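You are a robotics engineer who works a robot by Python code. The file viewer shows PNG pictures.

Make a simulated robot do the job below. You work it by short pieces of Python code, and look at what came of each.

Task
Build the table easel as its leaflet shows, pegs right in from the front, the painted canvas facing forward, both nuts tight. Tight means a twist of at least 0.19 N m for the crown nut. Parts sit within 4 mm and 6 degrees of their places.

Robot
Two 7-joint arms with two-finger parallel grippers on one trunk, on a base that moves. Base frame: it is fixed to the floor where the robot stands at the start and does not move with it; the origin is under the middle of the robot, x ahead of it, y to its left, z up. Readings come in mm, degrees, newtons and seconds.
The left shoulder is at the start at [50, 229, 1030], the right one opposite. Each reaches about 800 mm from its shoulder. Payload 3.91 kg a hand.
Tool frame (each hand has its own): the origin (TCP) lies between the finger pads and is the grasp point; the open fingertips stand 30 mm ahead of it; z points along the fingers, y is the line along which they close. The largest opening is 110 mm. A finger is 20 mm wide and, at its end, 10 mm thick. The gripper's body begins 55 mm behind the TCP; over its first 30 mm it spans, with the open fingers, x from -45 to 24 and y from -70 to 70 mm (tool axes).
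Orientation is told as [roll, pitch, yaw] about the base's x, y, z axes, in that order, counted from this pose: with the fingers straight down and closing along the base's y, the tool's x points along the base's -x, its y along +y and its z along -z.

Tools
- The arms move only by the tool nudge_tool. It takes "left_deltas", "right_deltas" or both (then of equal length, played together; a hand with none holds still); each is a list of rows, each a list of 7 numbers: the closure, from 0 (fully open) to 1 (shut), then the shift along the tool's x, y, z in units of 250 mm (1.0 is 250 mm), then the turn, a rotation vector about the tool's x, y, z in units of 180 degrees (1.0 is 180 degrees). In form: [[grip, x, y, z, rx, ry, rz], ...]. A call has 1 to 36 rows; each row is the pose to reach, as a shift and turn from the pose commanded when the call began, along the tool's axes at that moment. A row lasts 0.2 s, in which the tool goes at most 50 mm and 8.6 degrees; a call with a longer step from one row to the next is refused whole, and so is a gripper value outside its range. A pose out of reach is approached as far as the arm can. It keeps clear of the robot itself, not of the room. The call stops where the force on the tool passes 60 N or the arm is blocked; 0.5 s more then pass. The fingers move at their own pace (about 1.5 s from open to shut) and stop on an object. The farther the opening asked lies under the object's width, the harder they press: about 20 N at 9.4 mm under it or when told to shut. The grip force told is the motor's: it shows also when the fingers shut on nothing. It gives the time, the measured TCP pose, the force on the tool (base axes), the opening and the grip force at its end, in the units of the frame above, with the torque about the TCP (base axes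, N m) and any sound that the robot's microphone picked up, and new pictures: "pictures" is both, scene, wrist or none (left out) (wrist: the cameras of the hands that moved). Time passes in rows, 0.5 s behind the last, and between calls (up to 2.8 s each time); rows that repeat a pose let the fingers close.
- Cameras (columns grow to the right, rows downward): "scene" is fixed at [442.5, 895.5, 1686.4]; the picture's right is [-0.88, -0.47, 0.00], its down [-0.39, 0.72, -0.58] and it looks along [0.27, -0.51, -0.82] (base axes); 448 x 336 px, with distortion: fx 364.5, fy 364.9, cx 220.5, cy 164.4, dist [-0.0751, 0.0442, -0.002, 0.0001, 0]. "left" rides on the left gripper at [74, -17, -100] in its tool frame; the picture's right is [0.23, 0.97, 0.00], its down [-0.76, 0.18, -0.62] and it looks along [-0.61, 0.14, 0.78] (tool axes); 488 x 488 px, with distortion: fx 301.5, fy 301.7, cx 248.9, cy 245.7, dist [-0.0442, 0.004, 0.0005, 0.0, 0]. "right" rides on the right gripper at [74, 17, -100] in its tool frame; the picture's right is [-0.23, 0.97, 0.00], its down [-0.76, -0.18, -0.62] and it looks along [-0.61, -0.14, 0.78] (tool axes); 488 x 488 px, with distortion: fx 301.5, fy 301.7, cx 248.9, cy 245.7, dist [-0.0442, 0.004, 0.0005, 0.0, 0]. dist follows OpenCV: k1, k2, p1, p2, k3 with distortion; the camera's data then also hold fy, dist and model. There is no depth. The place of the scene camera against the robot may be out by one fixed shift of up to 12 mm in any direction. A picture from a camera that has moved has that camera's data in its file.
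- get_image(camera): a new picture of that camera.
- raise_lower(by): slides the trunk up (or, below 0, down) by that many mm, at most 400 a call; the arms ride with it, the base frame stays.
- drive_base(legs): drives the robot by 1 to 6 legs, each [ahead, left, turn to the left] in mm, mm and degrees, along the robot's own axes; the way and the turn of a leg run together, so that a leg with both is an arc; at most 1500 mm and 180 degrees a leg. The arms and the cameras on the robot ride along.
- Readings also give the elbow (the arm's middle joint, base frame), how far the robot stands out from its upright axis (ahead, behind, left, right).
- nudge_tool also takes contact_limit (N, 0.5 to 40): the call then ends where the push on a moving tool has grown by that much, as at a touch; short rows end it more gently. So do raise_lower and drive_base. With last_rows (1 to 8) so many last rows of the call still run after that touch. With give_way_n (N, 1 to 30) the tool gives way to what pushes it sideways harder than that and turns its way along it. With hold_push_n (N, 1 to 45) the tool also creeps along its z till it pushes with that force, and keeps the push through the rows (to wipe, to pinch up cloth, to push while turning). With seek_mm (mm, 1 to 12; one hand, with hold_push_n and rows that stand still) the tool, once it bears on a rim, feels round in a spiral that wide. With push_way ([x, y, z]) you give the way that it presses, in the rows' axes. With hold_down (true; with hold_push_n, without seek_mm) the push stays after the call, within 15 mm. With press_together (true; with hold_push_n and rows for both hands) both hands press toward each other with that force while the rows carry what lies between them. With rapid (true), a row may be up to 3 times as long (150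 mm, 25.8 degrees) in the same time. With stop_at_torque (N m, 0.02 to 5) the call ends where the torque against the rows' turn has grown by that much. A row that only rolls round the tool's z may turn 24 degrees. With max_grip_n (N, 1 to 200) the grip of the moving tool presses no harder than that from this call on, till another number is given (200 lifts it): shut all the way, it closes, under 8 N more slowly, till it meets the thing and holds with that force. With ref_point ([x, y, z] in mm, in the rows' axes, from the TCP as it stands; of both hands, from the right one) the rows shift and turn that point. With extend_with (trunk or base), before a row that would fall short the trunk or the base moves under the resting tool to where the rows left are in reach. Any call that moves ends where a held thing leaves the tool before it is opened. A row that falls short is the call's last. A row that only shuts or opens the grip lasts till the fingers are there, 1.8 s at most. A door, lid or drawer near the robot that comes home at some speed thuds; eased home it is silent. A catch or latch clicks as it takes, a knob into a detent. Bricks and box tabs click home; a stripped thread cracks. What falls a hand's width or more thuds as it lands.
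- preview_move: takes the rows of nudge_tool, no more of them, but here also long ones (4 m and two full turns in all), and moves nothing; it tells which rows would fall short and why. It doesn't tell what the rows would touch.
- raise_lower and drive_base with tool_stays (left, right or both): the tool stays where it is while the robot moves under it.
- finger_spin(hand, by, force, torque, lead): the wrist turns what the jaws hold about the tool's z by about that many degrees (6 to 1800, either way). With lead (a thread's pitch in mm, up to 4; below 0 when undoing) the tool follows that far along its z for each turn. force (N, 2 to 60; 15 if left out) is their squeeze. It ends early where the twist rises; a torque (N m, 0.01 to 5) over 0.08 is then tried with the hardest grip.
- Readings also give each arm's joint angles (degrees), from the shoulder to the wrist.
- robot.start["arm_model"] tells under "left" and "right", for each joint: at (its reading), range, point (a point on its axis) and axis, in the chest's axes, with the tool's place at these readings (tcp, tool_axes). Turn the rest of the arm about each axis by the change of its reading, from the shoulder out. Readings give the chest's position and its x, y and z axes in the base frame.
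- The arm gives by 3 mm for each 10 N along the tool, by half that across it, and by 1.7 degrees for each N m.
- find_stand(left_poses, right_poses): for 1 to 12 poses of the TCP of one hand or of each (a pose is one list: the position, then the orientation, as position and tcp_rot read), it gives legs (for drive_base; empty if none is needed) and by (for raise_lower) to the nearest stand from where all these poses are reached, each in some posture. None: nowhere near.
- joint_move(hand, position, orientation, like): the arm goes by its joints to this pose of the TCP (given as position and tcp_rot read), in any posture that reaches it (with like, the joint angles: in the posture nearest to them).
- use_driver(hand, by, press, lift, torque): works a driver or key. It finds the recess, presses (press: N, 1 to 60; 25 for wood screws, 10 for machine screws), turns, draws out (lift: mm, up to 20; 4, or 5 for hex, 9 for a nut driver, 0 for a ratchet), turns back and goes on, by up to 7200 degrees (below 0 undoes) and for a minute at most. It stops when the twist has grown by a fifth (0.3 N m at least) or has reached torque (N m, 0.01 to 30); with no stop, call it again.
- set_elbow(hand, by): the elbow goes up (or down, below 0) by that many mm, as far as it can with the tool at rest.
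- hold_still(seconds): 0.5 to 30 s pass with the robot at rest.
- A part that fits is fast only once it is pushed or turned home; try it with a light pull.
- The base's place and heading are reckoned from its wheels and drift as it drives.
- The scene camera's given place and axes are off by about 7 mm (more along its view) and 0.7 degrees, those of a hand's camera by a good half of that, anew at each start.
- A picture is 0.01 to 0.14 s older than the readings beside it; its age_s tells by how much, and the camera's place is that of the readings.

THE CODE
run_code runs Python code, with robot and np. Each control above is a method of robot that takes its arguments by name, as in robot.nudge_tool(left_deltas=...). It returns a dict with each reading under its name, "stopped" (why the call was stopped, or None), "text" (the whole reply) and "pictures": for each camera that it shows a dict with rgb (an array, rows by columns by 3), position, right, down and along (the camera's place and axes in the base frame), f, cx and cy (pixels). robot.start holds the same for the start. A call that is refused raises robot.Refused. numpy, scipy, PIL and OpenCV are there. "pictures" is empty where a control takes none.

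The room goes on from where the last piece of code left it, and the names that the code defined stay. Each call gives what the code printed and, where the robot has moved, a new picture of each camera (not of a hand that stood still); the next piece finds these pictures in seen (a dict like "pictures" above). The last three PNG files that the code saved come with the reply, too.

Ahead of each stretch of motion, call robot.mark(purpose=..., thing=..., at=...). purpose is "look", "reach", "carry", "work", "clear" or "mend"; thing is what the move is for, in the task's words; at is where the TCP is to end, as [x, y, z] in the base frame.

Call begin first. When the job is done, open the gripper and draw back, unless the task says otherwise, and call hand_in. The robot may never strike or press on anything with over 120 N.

Request:
begin()

```text
The code runs in /workdir/runs/start0.
t: 0.0
left_position: [374.3, 374.1, 1096.4]
left_tcp_rot: [0.0, 0.0, 0.1]
left_ft_force: [0.2, -0.2, 1.0]
left_wrist_torque: [0.0, 0.02, 0.0]
left_opening: 110.0
left_gripper_force: 0.1
left_joint angles: [-9.2, 127.0, 29.2, 95.9, 128.8, -100.5, 22.5]
left_elbow: [94.1, 472.6, 1219.2]
right_position: [416.0, -3.1, 1060.4]
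right_tcp_rot: [0.0, -0.1, 0.0]
right_ft_force: [-0.1, 0.5, 0.5]
right_wrist_torque: [0.01, 0.0, -0.02]
right_opening: 110.0
right_gripper_force: 0.0
right_joint angles: [111.9, 11.8, -77.6, 82.9, -69.7, 108.4, -103.2]
right_elbow: [333.8, -269.3, 1150.0]
trunk travel left (down, up): [-250.0, 253.0]
robot x, y, heading: [-0.3, 2.1, -0.0]
stands out: [462.0, 295.0, 543.0, 337.0]
chest position: [0.2, 0.4, 1029.6]
chest axes: [[1.0, 0.0, 0.0], [0.0, 1.0, 0.0], [0.0, 0.0, 1.0]]
at 0 s; pictures: scene, right, left
```

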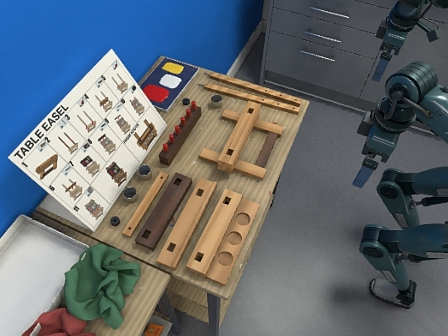

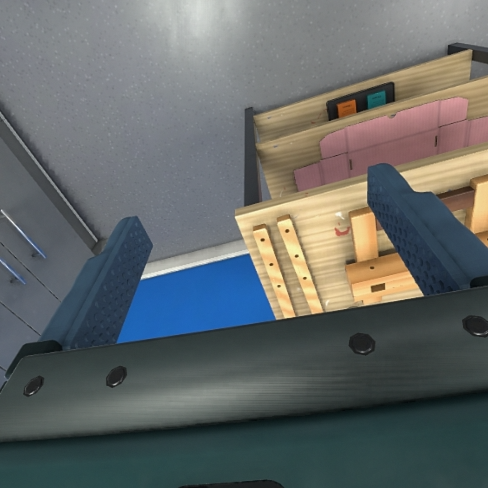

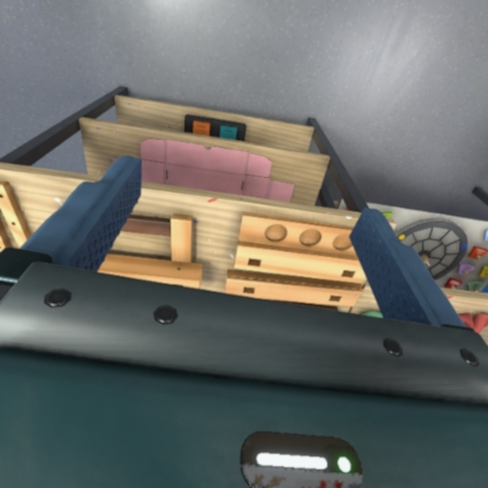

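```python
import cv2, json, os
from PIL import Image
print(robot.start.keys())
for k,v in robot.start.items():
    if k not in('pictures','text','arm_model'): print(k,v)
print(robot.start['arm_model'])
P=robot.start['pictures']
for k,v in P.items():
    print(k,{a:b for a,b in v.items() if a!='rgb'})
def up(img,box,s,name):
    im=Image.fromarray(img).crop(box)
    im=im.resize((im.width*s,im.height*s),Image.LANCZOS); im.save(name)
sc=P['scene']['rgb']
up(sc,(0,40,180,240),5,'a.png')
up(sc,(100,50,320,300),4,'b.png')
print(os.getcwd(), os.listdir('.'))
```

```text
dict_keys(['stopped', 'text', 't', 'left_position', 'left_tcp_rot', 'left_ft_force', 'left_wrist_torque', 'left_opening', 'left_gripper_force', 'left_joint angles', 'left_elbow', 'right_position', 'right_tcp_rot', 'right_ft_force', 'right_wrist_torque', 'right_opening', 'right_gripper_force', 'right_joint angles', 'right_elbow', 'trunk travel left (down, up)', 'robot x, y, heading', 'stands out', 'chest position', 'chest axes', 'pictures', 'arm_model'])
stopped None
t 0.0
left_position [374.3, 374.1, 1096.4]
left_tcp_rot [0.0, 0.0, 0.1]
left_ft_force [0.2, -0.2, 1.0]
left_wrist_torque [0.0, 0.02, 0.0]
left_opening 110.0
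left_gripper_force 0.1
left_joint angles [-9.2, 127.0, 29.2, 95.9, 128.8, -100.5, 22.5]
left_elbow [94.1, 472.6, 1219.2]
right_position [416.0, -3.1, 1060.4]
right_tcp_rot [0.0, -0.1, 0.0]
right_ft_force [-0.1, 0.5, 0.5]
right_wrist_torque [0.01, 0.0, -0.02]
right_opening 110.0
right_gripper_force 0.0
right_joint angles [111.9, 11.8, -77.6, 82.9, -69.7, 108.4, -103.2]
right_elbow [333.8, -269.3, 1150.0]
trunk travel left (down, up) [-250.0, 253.0]
robot x, y, heading [-0.3, 2.1, -0.0]
stands out [462.0, 295.0, 543.0, 337.0]
chest position [0.2, 0.4, 1029.6]
chest axes [[1.0, 0.0, 0.0], [0.0, 1.0, 0.0], [0.0, 0.0, 1.0]]
{'left': {'at': [-9.17, 127.04, 29.2, 95.92, 128.84, -100.52, 22.47], 'range': [[-66.0, 170.0], [-23.0, 147.0], [-147.0, 147.0], [2.0, 144.0], [-164.0, 164.0], [-115.0, 115.0], [-172.0, 172.0]], 'point': [[50.0, 164.6, 0.0], [50.0, 229.0, 0.0], [58.9, 303.2, 55.3], [98.2, 470.6, 189.3], [189.3, 449.9, 219.1], [374.7, 373.5, 256.4], [374.8, 373.5, 201.4]], 'axis': [[0.0, -1.0, 0.0], [0.9872, 0.0, -0.1593], [-0.096, -0.7982, -0.5947], [0.3706, 0.5258, -0.7656], [-0.909, 0.3746, -0.1827], [-0.3809, -0.9246, -0.0004], [-0.0003, -0.0002, 1.0]], 'slides': [False, False, False, False, False, False, False], 'tcp': [374.8, 373.5, 66.4], 'tool_axes': [[-1.0, -0.0014, -0.0003], [-0.0014, 1.0, 0.0002], [0.0003, 0.0002, -1.0]]}, 'right': {'at': [111.89, 11.78, -77.64, 82.89, -69.75, 108.42, -103.21], 'range': [[-66.0, 170.0], [-23.0, 147.0], [-147.0, 147.0], [2.0, 144.0], [-164.0, 164.0], [-115.0, 115.0], [-172.0, 172.0]], 'point': [[50.0, -164.6, 0.0], [50.0, -229.0, 0.0], [134.5, -248.0, 33.9], [333.7, -273.1, 118.6], [372.3, -190.9, 155.5], [416.5, -2.5, 220.0], [416.5, -2.5, 165.0]], 'axis': [[0.0, -1.0, 0.0], [0.3729, 0.0, -0.9279], [0.9083, -0.2041, 0.3651], [-0.4048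, -0.2095, 0.8901], [0.2168, 0.9237, 0.316], [-0.9735, 0.2285, 0.0], [0.0, 0.0, -1.0]], 'slides': [False, False, False, False, False, False, False], 'tcp': [416.5, -2.5, 30.0], 'tool_axes': [[-1.0, 0.0, 0.0], [0.0, 1.0, 0.0], [0.0, 0.0, -1.0]]}}
scene {'position': array([ 442.5,  895.5, 1686.4]), 'right': array([-0.8804, -0.4743,  0.    ]), 'down': array([-0.3866,  0.7175, -0.5794]), 'along': array([ 0.2748, -0.5101, -0.8151]), 'f': 364.5, 'cx': 220.5, 'cy': 164.4, 'fy': 364.9, 'dist': array([-0.0751,  0.0442, -0.002 ,  0.0001,  0.    ]), 'model': 'radial', 'age_s': 0.086}
right {'position': array([ 342.9,   15.6, 1159.6]), 'right': array([ 2.264e-01,  9.741e-01, -3.000e-04]), 'down': array([ 0.7614, -0.1768,  0.6237]), 'along': array([ 0.6074, -0.1414, -0.7817]), 'f': 301.5, 'cx': 248.9, 'cy': 245.7, 'fy': 301.7, 'dist': array([-0.0442,  0.004 ,  0.0005,  0.    ,  0.    ]), 'model': 'radial', 'age_s': 0.088}
left {'position': array([ 300. ,  355.2, 1197.4]), 'right': array([-0.2278,  0.9737,  0.0023]), 'down': array([0.761 , 0.1766, 0.6244]), 'along': array([ 0.6076,  0.144 , -0.7811]), 'f': 301.5, 'cx': 248.9, 'cy': 245.7, 'fy': 301.7, 'dist': array([-0.0442,  0.004 ,  0.0005,  0.    ,  0.    ]), 'model': 'radial', 'age_s': 0.076}
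/workdir/runs/start0 ['now.json', '.link', '.new', 'a.png', '.mark', '.shown', 'printed.txt', 'pics', 'b.png']
at 0 s; pictures: a.png, b.png
```

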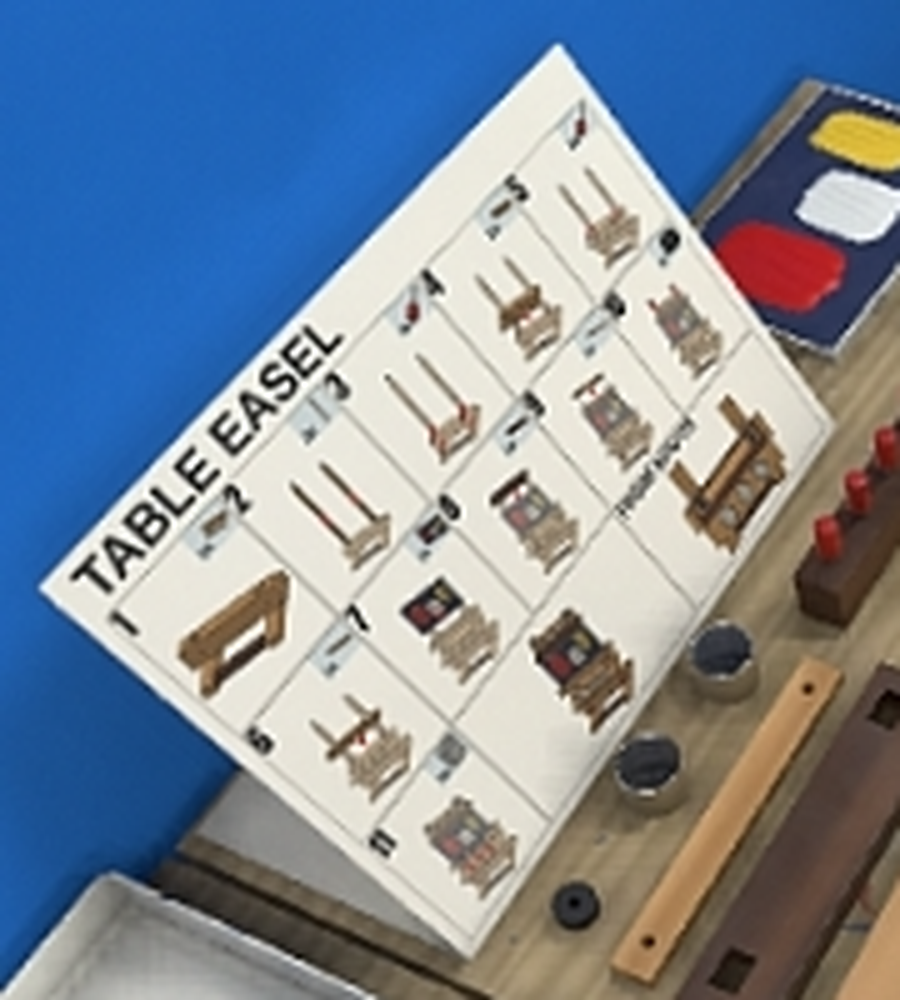

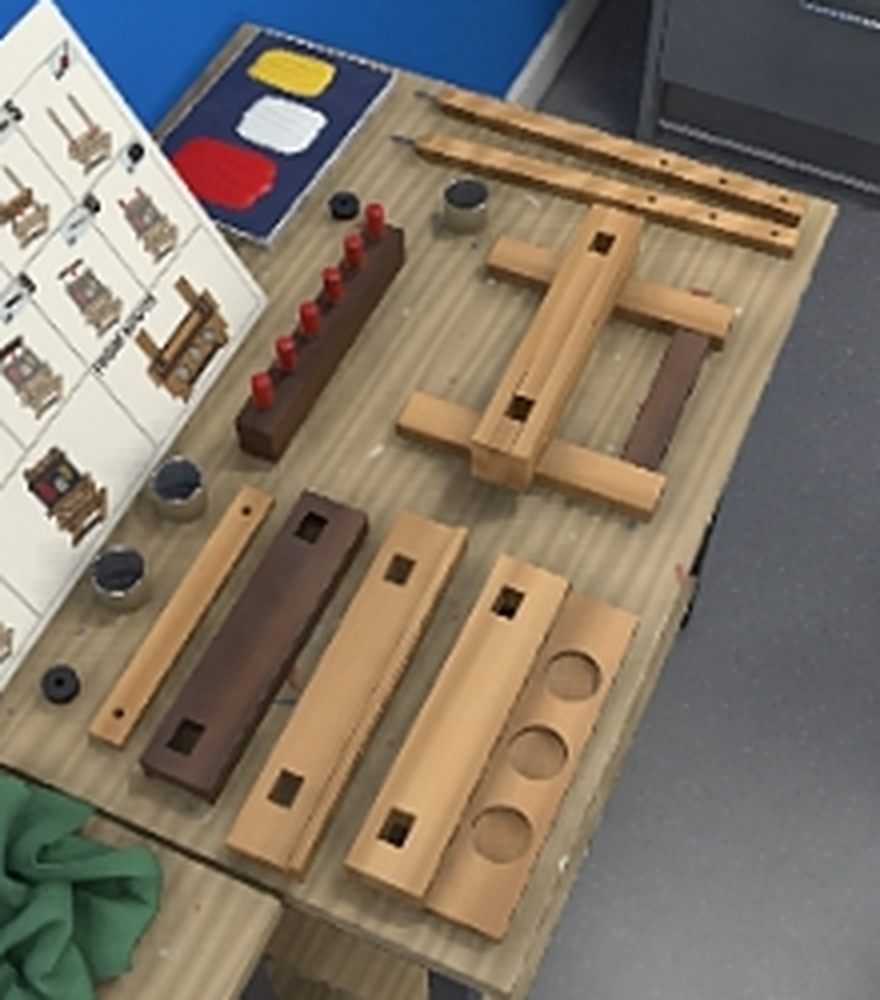

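```python
from scipy.spatial.transform import Rotation as Rot
np.set_printoptions(precision=1,suppress=True,linewidth=150)
def K(c): return np.array([[c['f'],0,c['cx']],[0,c['fy'],c['cy']],[0,0,1.]])
def Rc(c):
    M=np.stack([c['right'],c['down'],c['along']],1)
    u,s,v=np.linalg.svd(M); return u@v
def ray(c,uv):
    p=cv2.undistortPointsIter(np.array([[uv]],float),K(c),np.array(c['dist'],float),None,None,(3,50,1e-9))[0,0]
    d=Rc(c)@np.array([p[0],p[1],1]); return np.array(c['position'],float),d/np.linalg.norm(d)
def onz(c,uv,z):
    o,d=ray(c,uv); return o+d*(z-o[2])/d[2]
def onplane(c,uv,p,n):
    o,d=ray(c,uv); n=np.array(n,float); return o+d*((np.array(p)-o)@n)/(d@n)
def proj(c,X):
    X=np.atleast_2d(np.array(X,float)); Xc=(X-c['position'])@Rc(c)
    return cv2.projectPoints(Xc,np.zeros(3),np.zeros(3),K(c),np.array(c['dist'],float))[0][:,0]
def tri(obs):
    A=np.zeros((3,3));b=np.zeros(3);rs=[]
    for c,uv in obs:
        o,d=ray(c,uv);M=np.eye(3)-np.outer(d,d);A+=M;b+=M@o;rs.append((o,M))
    X=np.linalg.solve(A,b)
    return X,[round(float(np.linalg.norm(M@(X-o))),1) for o,M in rs]
from PIL import ImageDraw
def zoom(c,box,s,name,pts=None,grid=20):
    img=c['rgb'] if isinstance(c,dict) else c
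    im=Image.fromarray(img).crop(box); im=im.resize((int(im.width*s),int(im.height*s)),Image.BICUBIC)
    d=ImageDraw.Draw(im)
    if grid:
        for x in range((box[0]+grid-1)//grid*grid,box[2],grid):
            X=(x-box[0]+.5)*s; d.line([(X,0),(X,8)],fill=(255,0,255)); d.text((X+2,8),str(x),fill=(255,0,255))
        for y in range((box[1]+grid-1)//grid*grid,box[3],grid):
            Y=(y-box[1]+.5)*s; d.line([(0,Y),(8,Y)],fill=(255,0,255)); d.text((10,Y-4),str(y),fill=(255,0,255))
    if pts is not None:
        for u,v in pts:
            X=(u-box[0]+.5)*s;Y=(v-box[1]+.5)*s
            d.line([(X-5,Y),(X+5,Y)],fill=(0,255,0));d.line([(X,Y-5),(X,Y+5)],fill=(0,255,0))
    im.save(name)
P0=P
zoom(P['right'],(220,140,488,330),4,'a.png')
zoom(P['left'],(80,190,400,330),4,'b.png')
zoom(P['scene'],(100,50,320,300),5,'c.png')
```

```text
at 0 s; pictures: a.png, b.png, c.png
```

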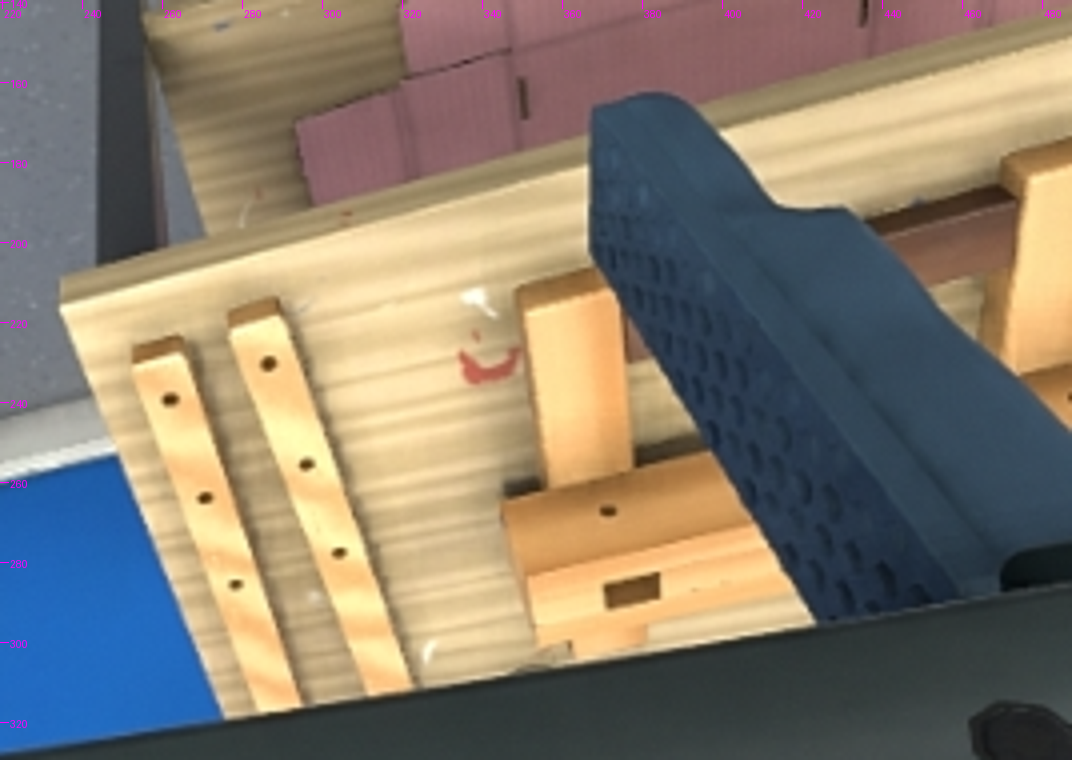

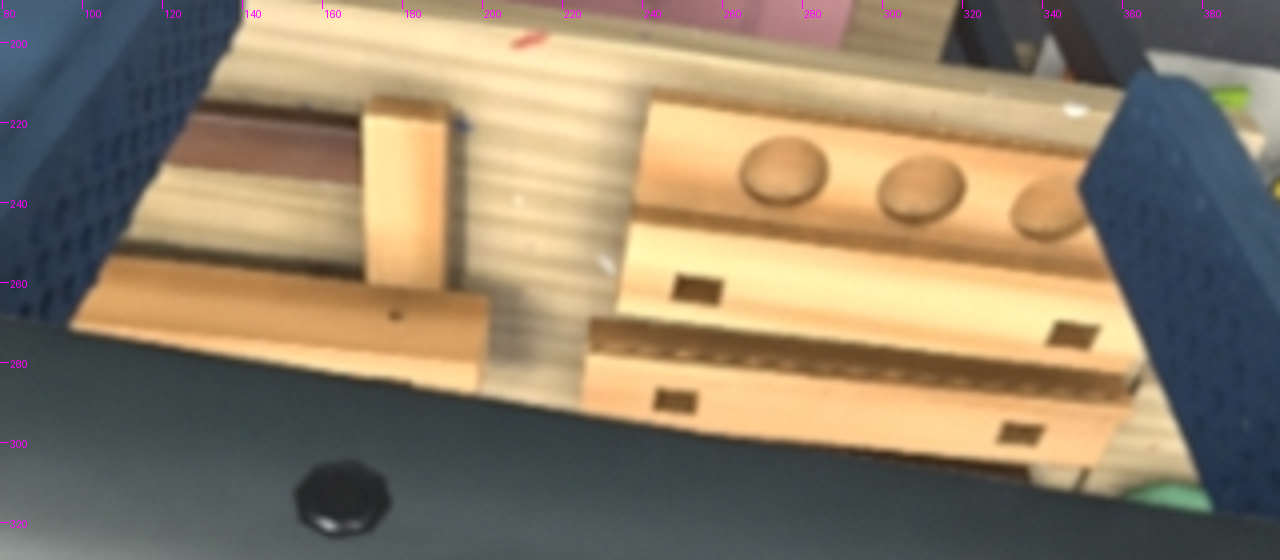

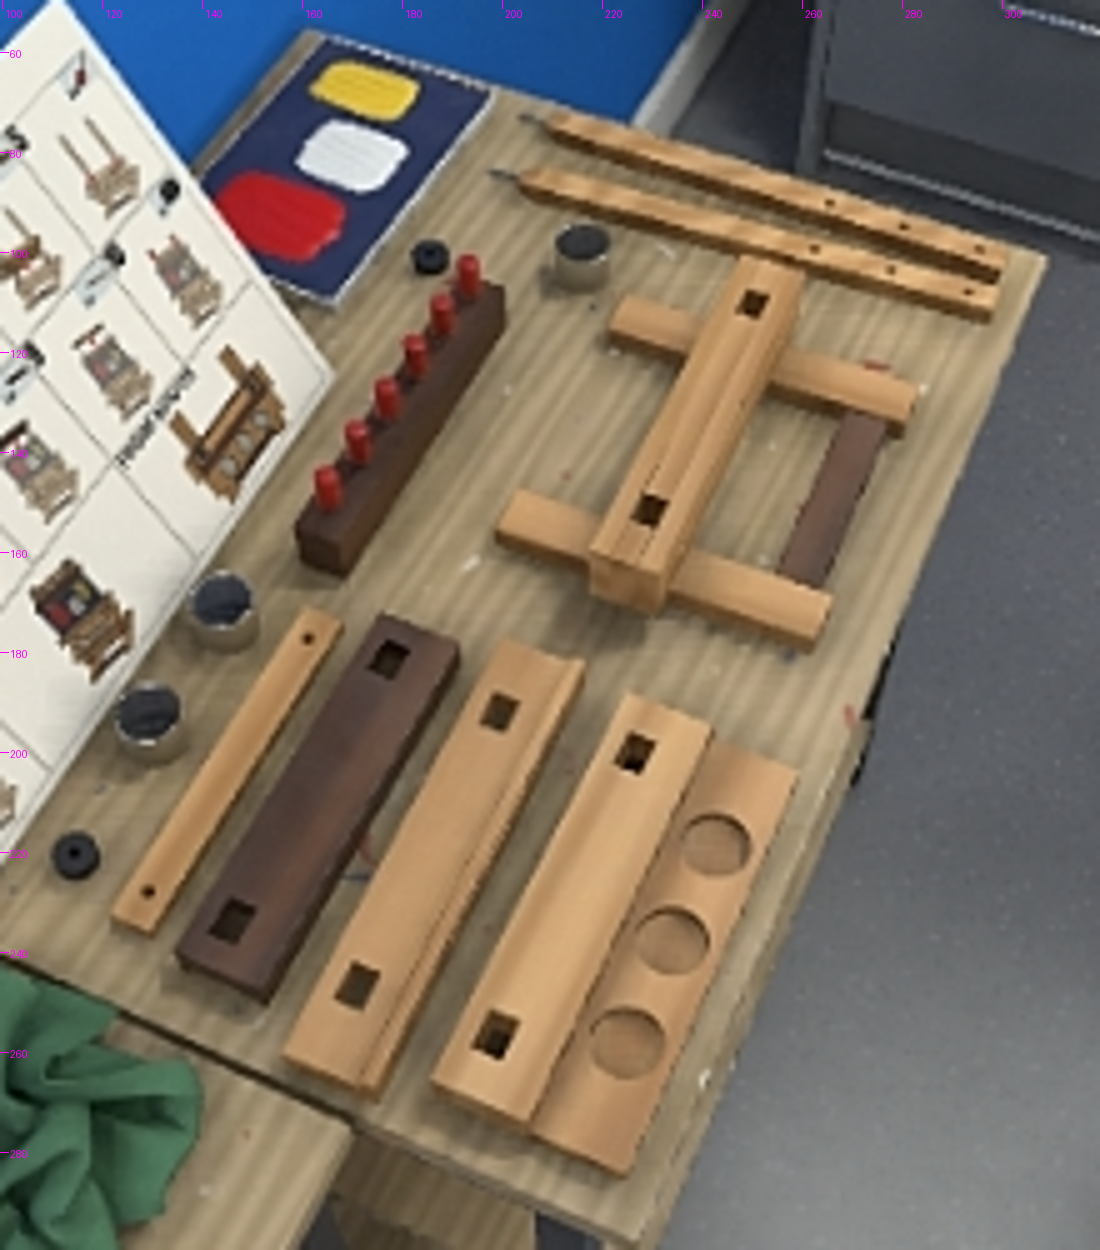

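```python
S,R_,L_=P0['scene'],P0['right'],P0['left']
def z2(box,s,X,Y): return (box[0]+X/s-.5,box[1]+Y/s-.5)
a=lambda X,Y:(R_,z2((220,140),4,X,Y)); b=lambda X,Y:(L_,z2((80,190),4,X,Y)); c=lambda X,Y:(S,z2((100,50),5,X,Y))
for n,o in dict(tc=[a(61,308),c(1047,261)],u1h1=[a(170,399),c(980,249)],u1h2=[a(205,497),c(904,226)],u1h3=[a(235,584),c(830,203)],
 u2h1=[a(268,363),c(969,292)],u2h2=[a(306,464),c(891,270)],u2h3=[a(339,552),c(815,248)],bh=[a(633,591),c(753,303)],
 trayh1=[b(698,290),c(634,753)],trayh2=[b(1073,335),c(496,1035)],lh1=[b(676,401),c(499,712)],lh2=[b(1021,433),c(357,986)],cup1=[b(784,171),c(715,845)],cup2=[b(922,189),c(672,940)],
 red=[b(530,40),c(851,717)],wh=[b(1075,110),c(704,1076)],foot=[b(447,120),c(815,630)]).items():
    print(n,*tri(o))
```

```text
tc [600.3 -69.3 758.9] [7.9, 7.9]
u1h1 [641.3 -34.5 779.2] [9.4, 9.4]
u1h2 [697.8 -30.9 777.8] [9.5, 9.5]
u1h3 [754.  -27.4 777.3] [9.3, 9.3]
u2h1 [632.8   6.9 778.7] [9.2, 9.2]
u2h2 [688.3  14.3 778.8] [9.5, 9.5]
u2h3 [743.1  21.6 779.5] [10.0, 10.0]
bh [740.7 134.2 829.8] [9.5, 9.5]
trayh1 [663.6 443.3 789.1] [10.4, 10.4]
trayh2 [647.9 622.7 791.7] [9.1, 9.1]
lh1 [747.4 452.3 779.9] [10.6, 10.6]
lh2 [727.5 632.3 782.5] [9.9, 9.9]
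cup1 [599.3 466.5 776.2] [10.7, 10.7]
cup2 [593.8 528.3 777.7] [10.6, 10.6]
red [568.4 347.9 762. ] [11.2, 11.2]
wh [545.9 582.7 766.8] [10.4, 10.4]
foot [607.3 317.3 779.5] [14.7, 14.7]
at 0 s; pictures: none, as the robot has not moved
```

```python
cz=lambda X,Y,z:onz(S,z2((100,50),5,X,Y),z)
for n,(X,Y,z) in dict(tcR=(1047,261,760),tcL=(648,1240,760),backR=(308,30,760),canv1=(495,92,768),canv2=(332,300,768),canv3=(330,37,768),nut1=(430,254,772),nut2=(75,853,772),cupA=(582,243,795),cupB=(222,597,795),cupC=(148,710,795),
 peg1=(468,260,820),peg6=(327,472,820),crown1=(308,638,770),crown2=(148,891,770),dk1=(389,659,780),dk2=(235,921,780),bh1=(753,303,828),bh2=(650,510,828),stud1=(520,118,770),stud2=(490,173,770),leafR=(335,375,760)).items():
    print(n,cz(X,Y,z))
la=lambda X,Y:z2((0,40),5,X,Y)
BL=onz(S,la(470,958),760);BR=onz(S,la(835,425),760);print(BL,BR,np.linalg.norm(BL-BR))
e=(BR-BL)/np.linalg.norm(BR-BL)
TL=onplane(S,la(40,587),BL,e);TR=onplane(S,la(558,44),BR,e);print(TL,TR,np.linalg.norm(TL-BL))
def rect(c,O,ex,ey,w,h,s):
    xs,ys=np.meshgrid(np.arange(int(w*s))/s,np.arange(int(h*s))/s)
    X=np.array(O)+xs[...,None]*np.array(ex)+ys[...,None]*np.array(ey)
    uv=proj(c,X.reshape(-1,3)).reshape(xs.shape+(2,)).astype(np.float32)
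    return cv2.remap(c['rgb'],uv[...,0],uv[...,1],cv2.INTER_CUBIC)
ey=(BL-TL)/np.linalg.norm(BL-TL)
ims=[robot.get_image(camera='scene')['pictures']['scene'] for i in range(6)]
S2=dict(S);S2['rgb']=np.mean([i['rgb'] for i in ims],0).astype(np.uint8)
Image.fromarray(rect(S2,TL,e,ey,np.linalg.norm(BL-BR),np.linalg.norm(TL-BL),3)).save('a.png')
```

```text
tcR [606.8 -75.7 760. ]
tcL [542.6 664.5 760. ]
backR [1216.2  -40.5  760. ]
canv1 [1040.8  -37.5  768. ]
canv2 [1029.8  205.1  768. ]
canv3 [1189.2  -33.3  768. ]
nut1 [990.8 138.  772. ]
nut2 [921.1 632.2 772. ]
cupA [890.   98.3 795. ]
cupB [936.4 460.6 795. ]
cupC [928.3 545.7 795. ]
peg1 [936.7 170.6 820. ]
peg6 [919.8 366.3 820. ]
crown1 [886.9 448.4 770. ]
crown2 [872.1 630.8 770. ]
dk1 [831.5 442.8 780. ]
dk2 [815.2 625.4 780. ]
bh1 [749.7 123.3 828. ]
bh2 [730.7 304.4 828. ]
stud1 [1007.8  -18.7  770. ]
stud2 [997.   44.3 770. ]
leafR [994.5 256.7 760. ]
[958.3 684.6 760. ] [994.5 256.7 760. ] 429.4362668941395
[1106.4  697.2 1026.5] [1142.   269.2 1026.5] 305.21142110774196
at 0 s; pictures: a.png
```

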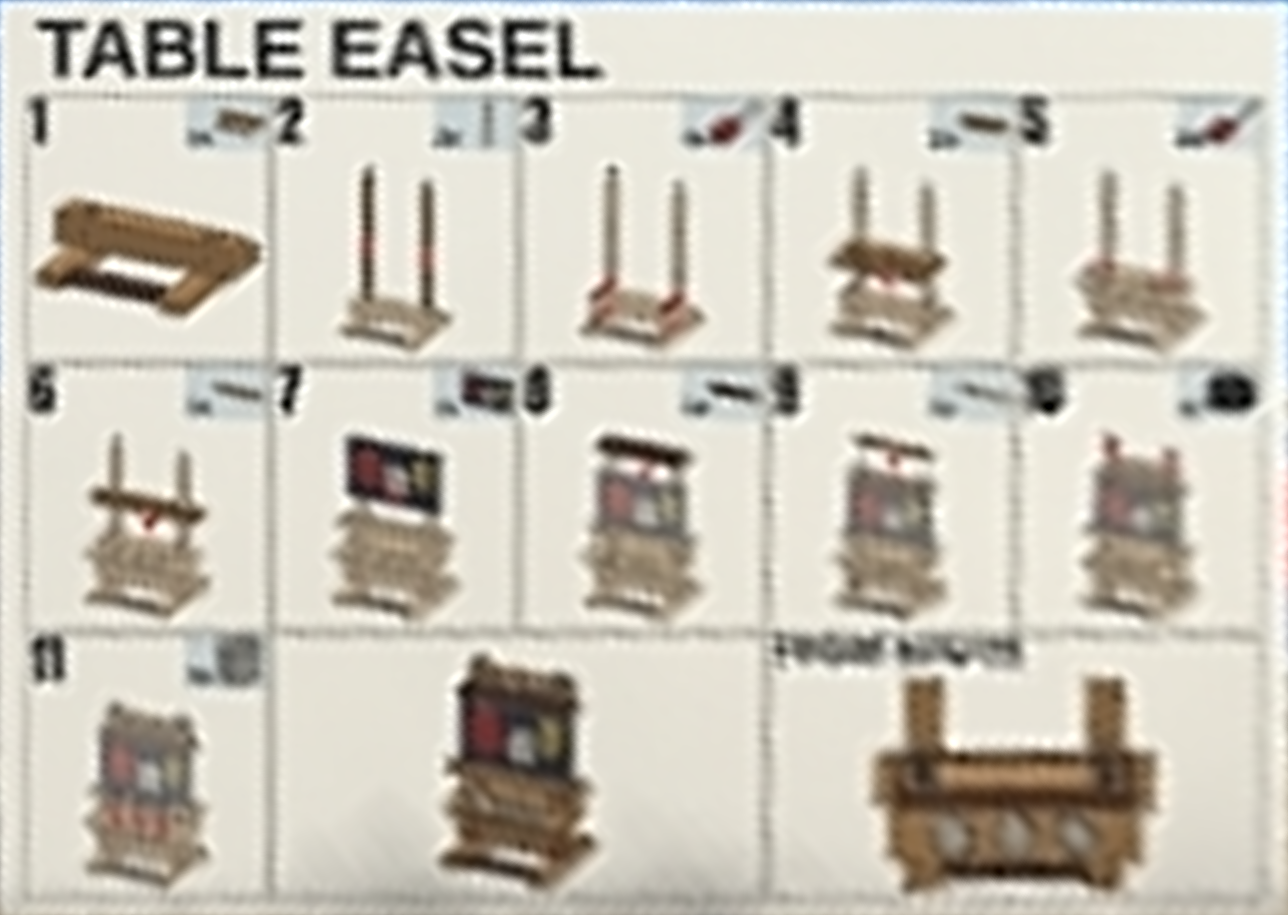

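```python
from scipy.optimize import least_squares
AM=robot.start['arm_model']
R0=np.diag([-1.,1,-1])
def rpy2R(r): return Rot.from_euler('xyz',r,degrees=True).as_matrix()@R0
def R2rpy(R): return Rot.from_matrix(R@R0.T).as_euler('xyz',degrees=True)
def rod(a,t):
    Kk=np.array([[0,-a[2],a[1]],[a[2],0,-a[0]],[-a[1],a[0],0]]);return np.eye(3)+np.sin(t)*Kk+(1-np.cos(t))*Kk@Kk
MM={h:dict(at=np.array(AM[h]['at']),rng=np.array(AM[h]['range']),pt=np.array(AM[h]['point']),ax=np.array(AM[h]['axis'])/np.linalg.norm(AM[h]['axis'],axis=1)[:,None],tcp=np.array(AM[h]['tcp']),R=np.array(AM[h]['tool_axes']).T) for h in('left','right')}
def fk(h,q,full=False):
    m=MM[h];R=np.eye(3);t=np.zeros(3);pts=[];axs=[]
    for i in range(7):
        pts.append(R@m['pt'][i]+t);axs.append(R@m['ax'][i])
        Ri=rod(m['ax'][i],np.radians(q[i]-m['at'][i]));t=t+R@(m['pt'][i]-Ri@m['pt'][i]);R=R@Ri
    if full: return R@m['tcp']+t,R@m['R'],np.array(pts),np.array(axs)
    return R@m['tcp']+t,R@m['R']
for h in MM:
    p,R,pts,axs=fk(h,np.zeros(7),True);print(h,p,R.round(2),pts,axs.round(2),sep='\n')
def ik(h,p,R,q0,it=60,margin=4):
    q=np.array(q0,float);lo,hi=MM[h]['rng'].T
    for k in range(it):
        pp,RR,pts,axs=fk(h,q,True)
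        e=np.r_[(p-pp)/300,Rot.from_matrix(R@RR.T).as_rotvec()]
        if np.linalg.norm(e)<1e-3: return q,True
        J=np.vstack([np.cross(axs,pp-pts).T/300,axs.T])
        dq=J.T@np.linalg.solve(J@J.T+1e-3*np.eye(6),e)
        fr=~(((q<=lo+margin+1e-6)&(dq<0))|((q>=hi-margin-1e-6)&(dq>0)))
        if not fr.all():
            J=J*fr; dq=J.T@np.linalg.solve(J@J.T+1e-3*np.eye(6),e)
        dq*=min(1,0.4/(np.abs(dq).max()+1e-9))
        q=np.clip(q+np.degrees(dq),lo+margin,hi-margin)
    return q,False
zoom(S2,(330,0,448,336),3,'a.png')
```

```text
left
[  50.2  228.9 -800. ]
[[-1.  0.  0.]
 [ 0.  1. -0.]
 [-0. -0. -1.]]
[[  50.   164.6    0. ]
 [  50.   229.     0. ]
 [  50.   229.   -93. ]
 [  70.   229.  -310. ]
 [  50.   229.  -406.1]
 [  50.1  229.  -610. ]
 [  50.2  229.  -665. ]]
[[ 0. -1.  0.]
 [ 1.  0.  0.]
 [-0. -0.  1.]
 [-0. -1.  0.]
 [-0.  0.  1.]
 [-0. -1. -0.]
 [-0.  0.  1.]]
right
[  50.  -229.  -799.9]
[[-1.  0.  0.]
 [ 0.  1.  0.]
 [-0.  0. -1.]]
[[  50.  -164.6    0. ]
 [  50.  -229.     0. ]
 [  50.  -229.   -93. ]
 [  70.  -229.  -310. ]
 [  50.  -229.  -405.9]
 [  50.  -229.  -609.9]
 [  50.  -229.  -664.9]]
[[ 0. -1.  0.]
 [-1.  0. -0.]
 [ 0.  0. -1.]
 [ 0. -1. -0.]
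 [ 0.  0. -1.]
 [-0. -1. -0.]
 [ 0.  0. -1.]]
at 0 s; pictures: a.png
```

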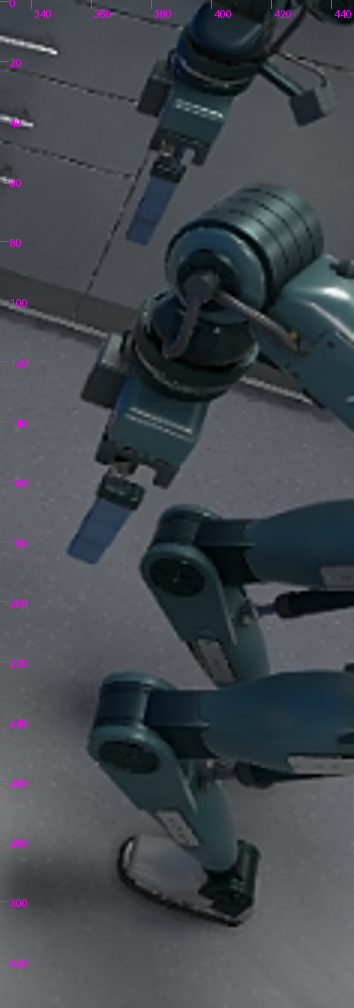

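```python
for y in (100,130,160):
    print(onplane(S,(360,248),(0,y,0),(0,1,0)),onplane(S,(378,188),(0,-y,0),(0,1,0)),onz(S,(370,285),20))
print(robot.find_stand(left_poses=[[920,630,775,0,0,0],[660,535,785,0,0,0]],right_poses=[[990,138,775,0,0,0],[750,-25,775,0,0,0],[750,123,1180,0,0,0]]))
```

```text
[205.5 100.  252.9] [ 240.3 -100.   419.5] [ 73.4 126.8  20. ]
[214.4 130.  306.9] [ 234.2 -130.   381.3] [ 73.4 126.8  20. ]
[223.4 160.  361. ] [ 228.1 -160.   343.1] [ 73.4 126.8  20. ]
{'stopped': None, 'text': 'legs: None\nby: None', 'legs': None, 'by': None, 'pictures': {}}
at 0 s; pictures: scene
```

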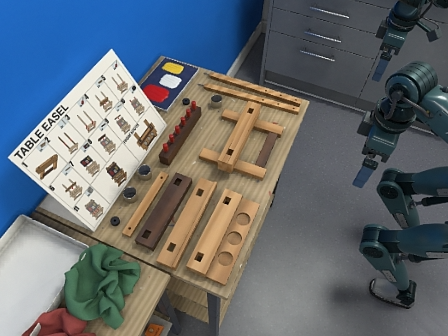

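```python
for kw in [dict(right_poses=[[990,138,775,0,0,0]]),dict(left_poses=[[920,630,775,0,0,0]]),dict(right_poses=[[750,-25,775,0,0,0],[750,20,775,0,0,0]]),dict(right_poses=[[750,123,1180,0,0,0],[730,304,1180,0,0,0]]),dict(left_poses=[[815,535,780,0,0,0],[660,535,780,0,0,0]]),dict(right_poses=[[1100,-30,775,0,0,0]]),dict(right_poses=[[930,200,810,0,-45,0]])]:
    print(kw,robot.find_stand(**kw)['text'].replace('\n',' '))
```

```text
{'right_poses': [[990, 138, 775, 0, 0, 0]]} legs: [[300.0, -75.0, 0.0], [0.0, 0.0, 90.0]] by: 0.0
{'left_poses': [[920, 630, 775, 0, 0, 0]]} legs: [[225.0, 450.0, 0.0], [0.0, 0.0, -60.0]] by: 0.0
{'right_poses': [[750, -25, 775, 0, 0, 0], [750, 20, 775, 0, 0, 0]]} legs: [[225.0, 150.0, 0.0]] by: 0.0
{'right_poses': [[750, 123, 1180, 0, 0, 0], [730, 304, 1180, 0, 0, 0]]} legs: [[225.0, 300.0, 0.0], [0.0, 0.0, 15.0]] by: 200.0
{'left_poses': [[815, 535, 780, 0, 0, 0], [660, 535, 780, 0, 0, 0]]} legs: [[225.0, 225.0, 0.0], [0.0, 0.0, -15.0]] by: 0.0
{'right_poses': [[1100, -30, 775, 0, 0, 0]]} legs: [[675.0, -375.0, 0.0], [0.0, 0.0, 60.0]] by: 0.0
{'right_poses': [[930, 200, 810, 0, -45, 0]]} legs: [[225.0, 300.0, 0.0], [0.0, 0.0, 15.0]] by: 0.0
at 0 s; pictures: scene
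```

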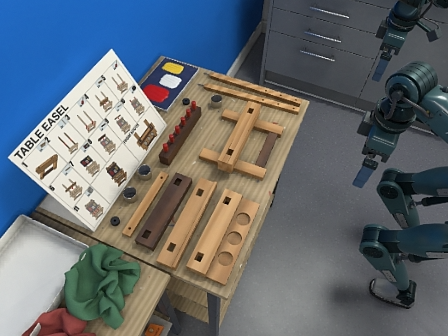

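```python
LOG=[]
def keep(r,tag=''):
    global last
    last=r; return r
def snap(tag,cams=('left','right','scene'),n=1):
    out={}
    for cn in cams:
        ims=[robot.get_image(camera=cn)['pictures'][cn] for i in range(n)]
        c=dict(ims[-1]); c['rgb']=np.mean([i['rgb'] for i in ims],0).round().astype(np.uint8); c['name']=cn
        if cn!='scene': c['tcp']=np.array(last[cn+'_position']);c['rot']=np.array(last[cn+'_tcp_rot'])
        c['stand']=STAND
        out[cn]=c
    V[tag]=out; return out
V={};STAND=0;last=robot.start
snap('start',n=4)
robot.mark(purpose='reach',thing='easel uprights',at=[675,233,1060])
r=keep(robot.drive_base(legs=[[268,187,5]]));STAND=1
print(r['text'])
v=snap('s1',n=4)
Image.fromarray(v['right']['rgb']).resize((976,976),Image.BICUBIC).save('a.png')
Image.fromarray(v['left']['rgb']).resize((976,976),Image.BICUBIC).save('b.png')
```

```text
t: 2.5
left_position: [600.3, 596.2, 1096.8]
left_tcp_rot: [-0.1, 0.0, 4.7]
left_ft_force: [0.3, 0.1, -0.1]
left_wrist_torque: [0.02, 0.02, 0.03]
left_opening: 110.0
left_gripper_force: 0.0
left_joint angles: [-9.2, 127.0, 29.2, 95.9, 128.8, -100.5, 22.5]
left_elbow: [318.4, 668.4, 1220.1]
right_position: [671.6, 225.7, 1059.6]
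right_tcp_rot: [-0.1, -0.1, 4.6]
right_ft_force: [0.6, -0.2, 0.7]
right_wrist_torque: [0.03, 0.02, 0.0]
right_opening: 110.0
right_gripper_force: 0.0
right_joint angles: [111.9, 11.8, -77.6, 82.9, -69.7, 108.4, -103.2]
right_elbow: [607.5, -52.5, 1149.6]
trunk travel left (down, up): [-250.0, 253.0]
robot x, y, heading: [251.1, 189.2, 4.5]
stands out: [462.0, 295.0, 543.0, 337.0]
chest position: [255.1, 193.8, 1028.9]
chest axes: [[0.9968, 0.0801, -0.0002], [-0.0801, 0.9968, -0.0001], [0.0002, 0.0001, 1.0]]
at 3 s; pictures: scene, right, left, a.png, b.png
```

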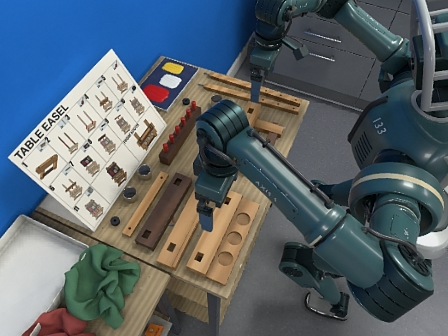

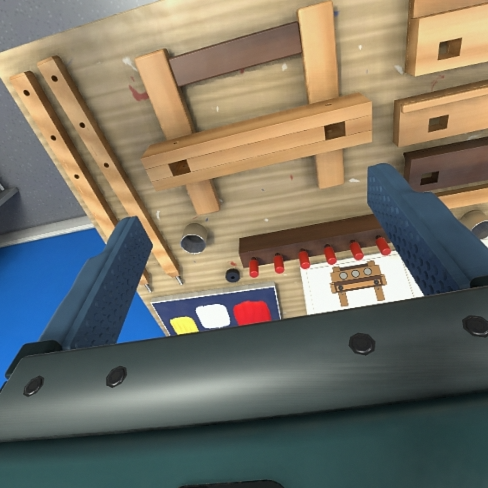

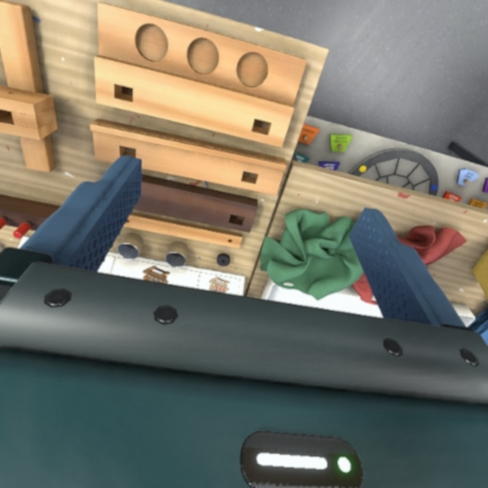

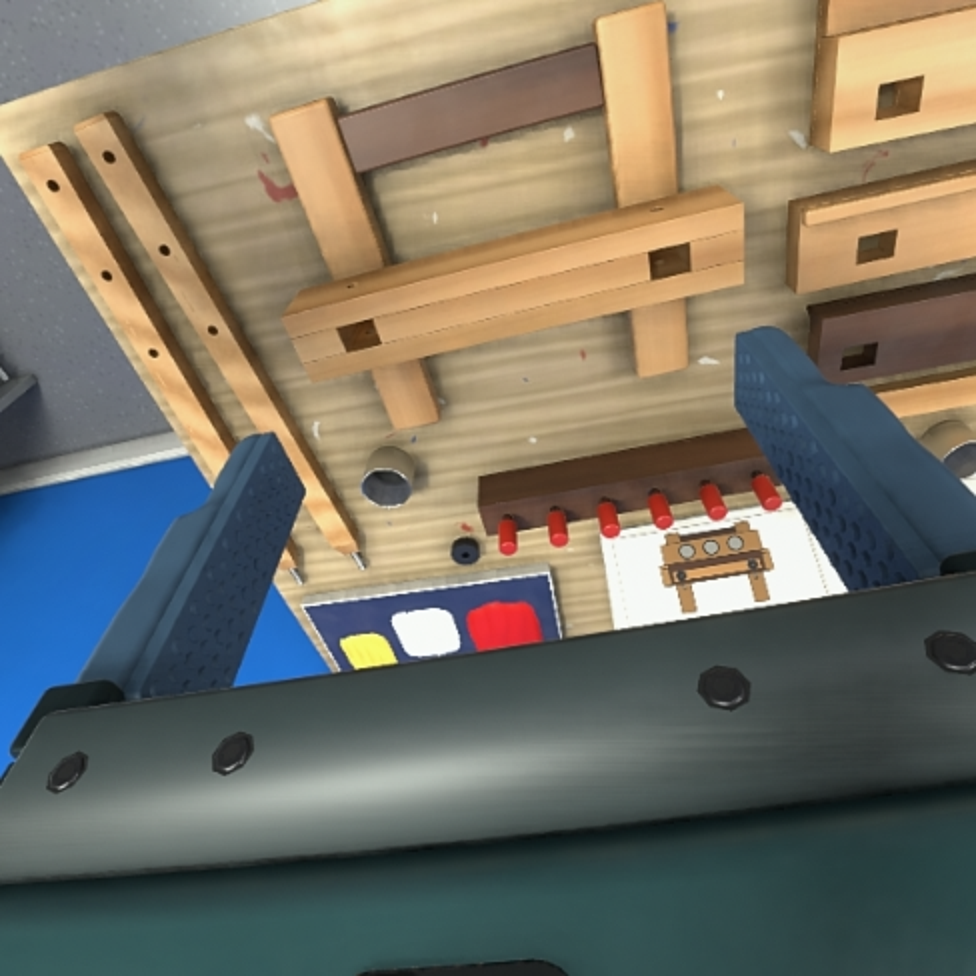

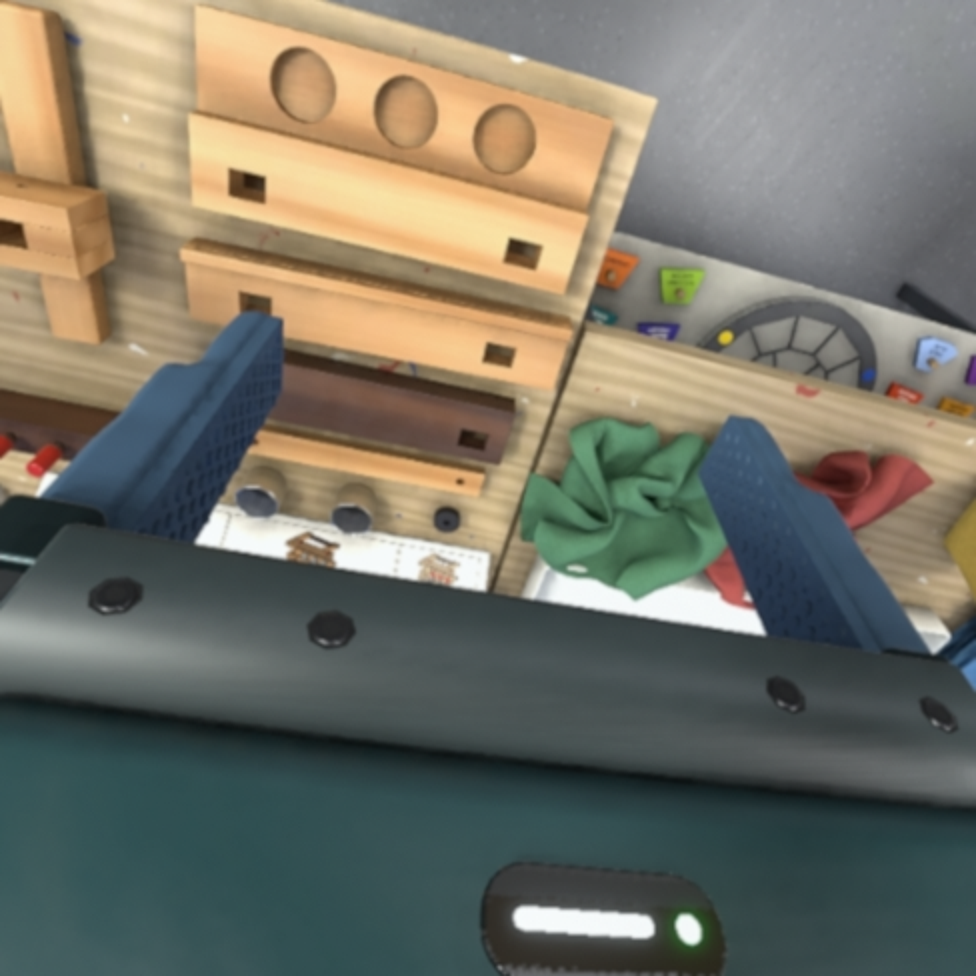

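```python
v=V['s1']
zoom(v['right'],(0,30,220,300),4,'a.png')
zoom(v['right'],(220,0,488,200),4,'b.png')
zoom(v['right'],(130,190,410,350),4,'c.png')
```

```text
at 3 s; pictures: a.png, b.png, c.png
```

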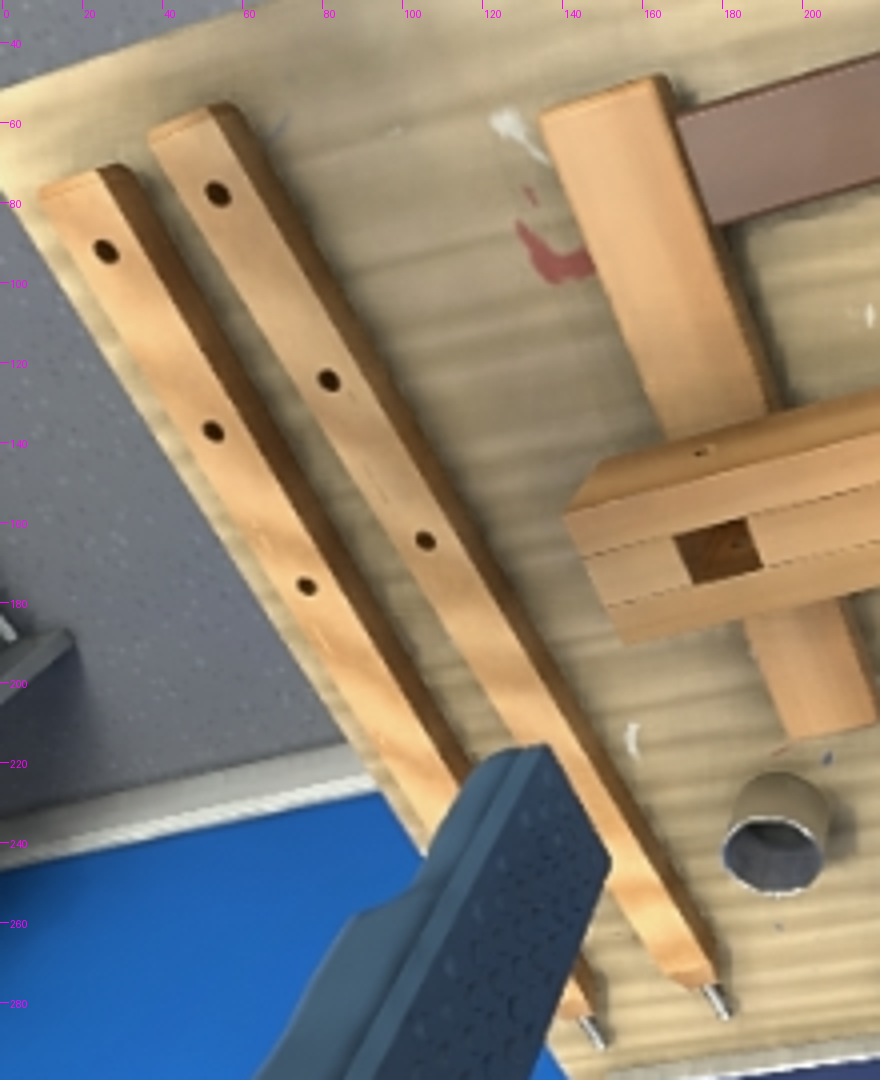

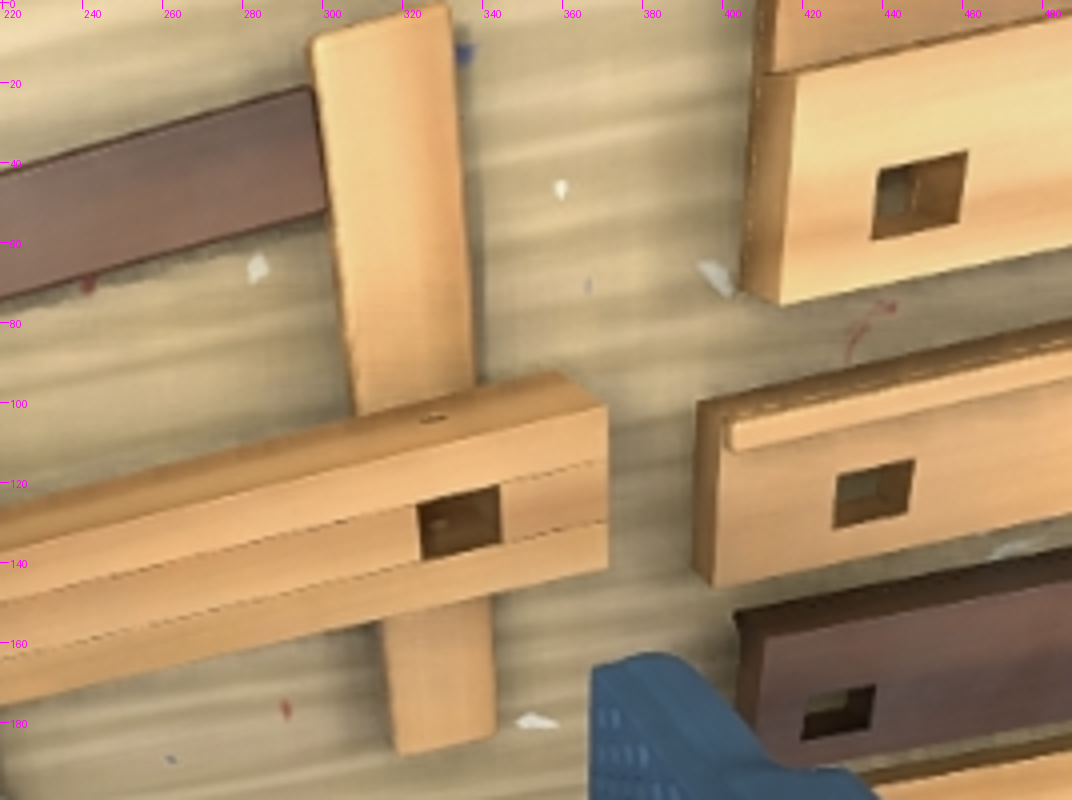

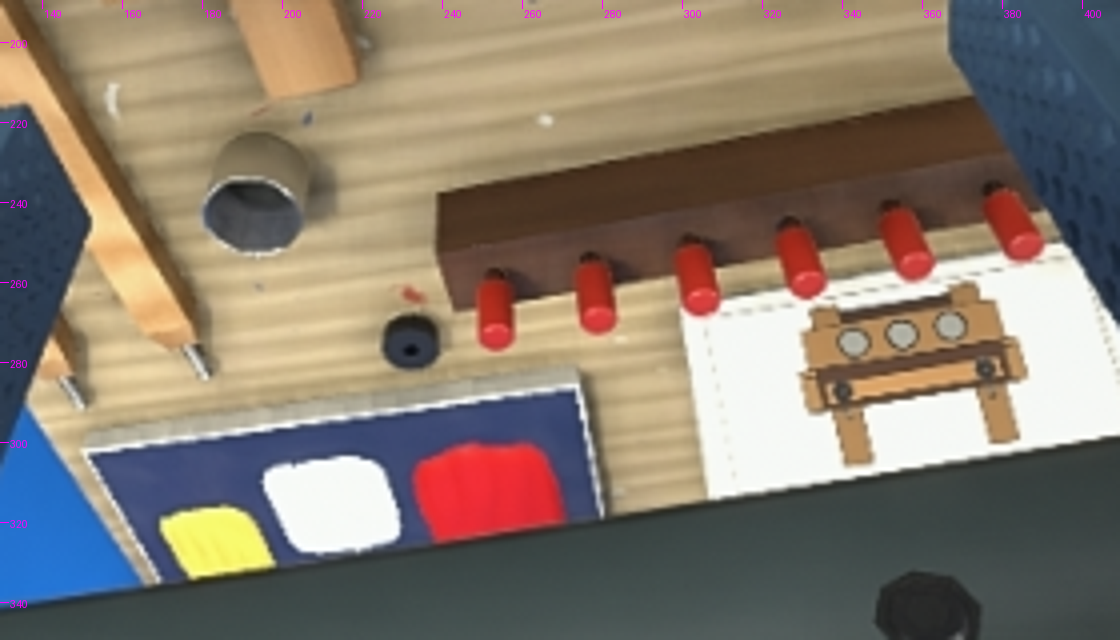

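```python
zoom(V['s1']['left'],(0,0,200,200),5,'a.png')
zoom(V['s1']['left'],(150,10,340,280),4,'b.png')
zoom(V['s1']['right'],(380,120,488,260),6,'c.png')
OBS={}
def ob(tag,cam,box,s,**kw):
    for n,(X,Y) in kw.items(): OBS.setdefault(n,{})[(tag,cam)]=z2(box,s,X,Y)
ob('start','right',(220,140),4,u1h1=(170,399),u1h2=(205,497),u1h3=(235,584),u2h1=(268,363),u2h2=(306,464),u2h3=(339,552),sR=(633,591),pR=(608,511),w1=(429,652),tc=(61,308))
ob('start','left',(80,190),4,tray1=(698,290),tray2=(1073,335),led1=(676,401),led2=(1021,433),rec1=(784,171),rec2=(922,189),red=(530,40),wh=(1075,110),pL=(395,315),w2=(518,201),w3=(605,263),blue=(464,126))
ob('start','scene',(100,50),5,tc=(1047,261),u1h1=(980,249),u1h2=(904,226),u1h3=(830,203),u2h1=(969,292),u2h2=(891,270),u2h3=(815,248),sR=(753,303),sL=(650,510),tray1=(634,753),tray2=(496,1035),led1=(499,712),led2=(357,986),rec1=(715,845),rec2=(672,940),red=(851,717),wh=(704,1076),dk1=(389,659),dk2=(235,921),cr1=(308,638),cr2=(148,891),w4=(471,563),w5=(507,390),nut1=(430,254),nut2=(75,853),blue=(789,656))
ob('s1','right',(0,30),4,u1h1=(106,251),u1h2=(213,431),u1h3=(307,586),u2h1=(218,193),u2h2=(329,380),u2h3=(425,541),sR=(719,551),pR=(705,452),w1=(632,740))
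ob('s1','right',(220,0),4,sL=(460,522),pL=(433,419),w2=(561,189),w3=(715,276),tray1=(919,195),led1=(874,494),dk1=(839,712),w4=(536,721),blue=(463,54))
ob('s1','right',(130,190),4,w5=(545,120),nut1=(411,348))
```

```text
at 3 s; pictures: a.png, b.png, c.png
```

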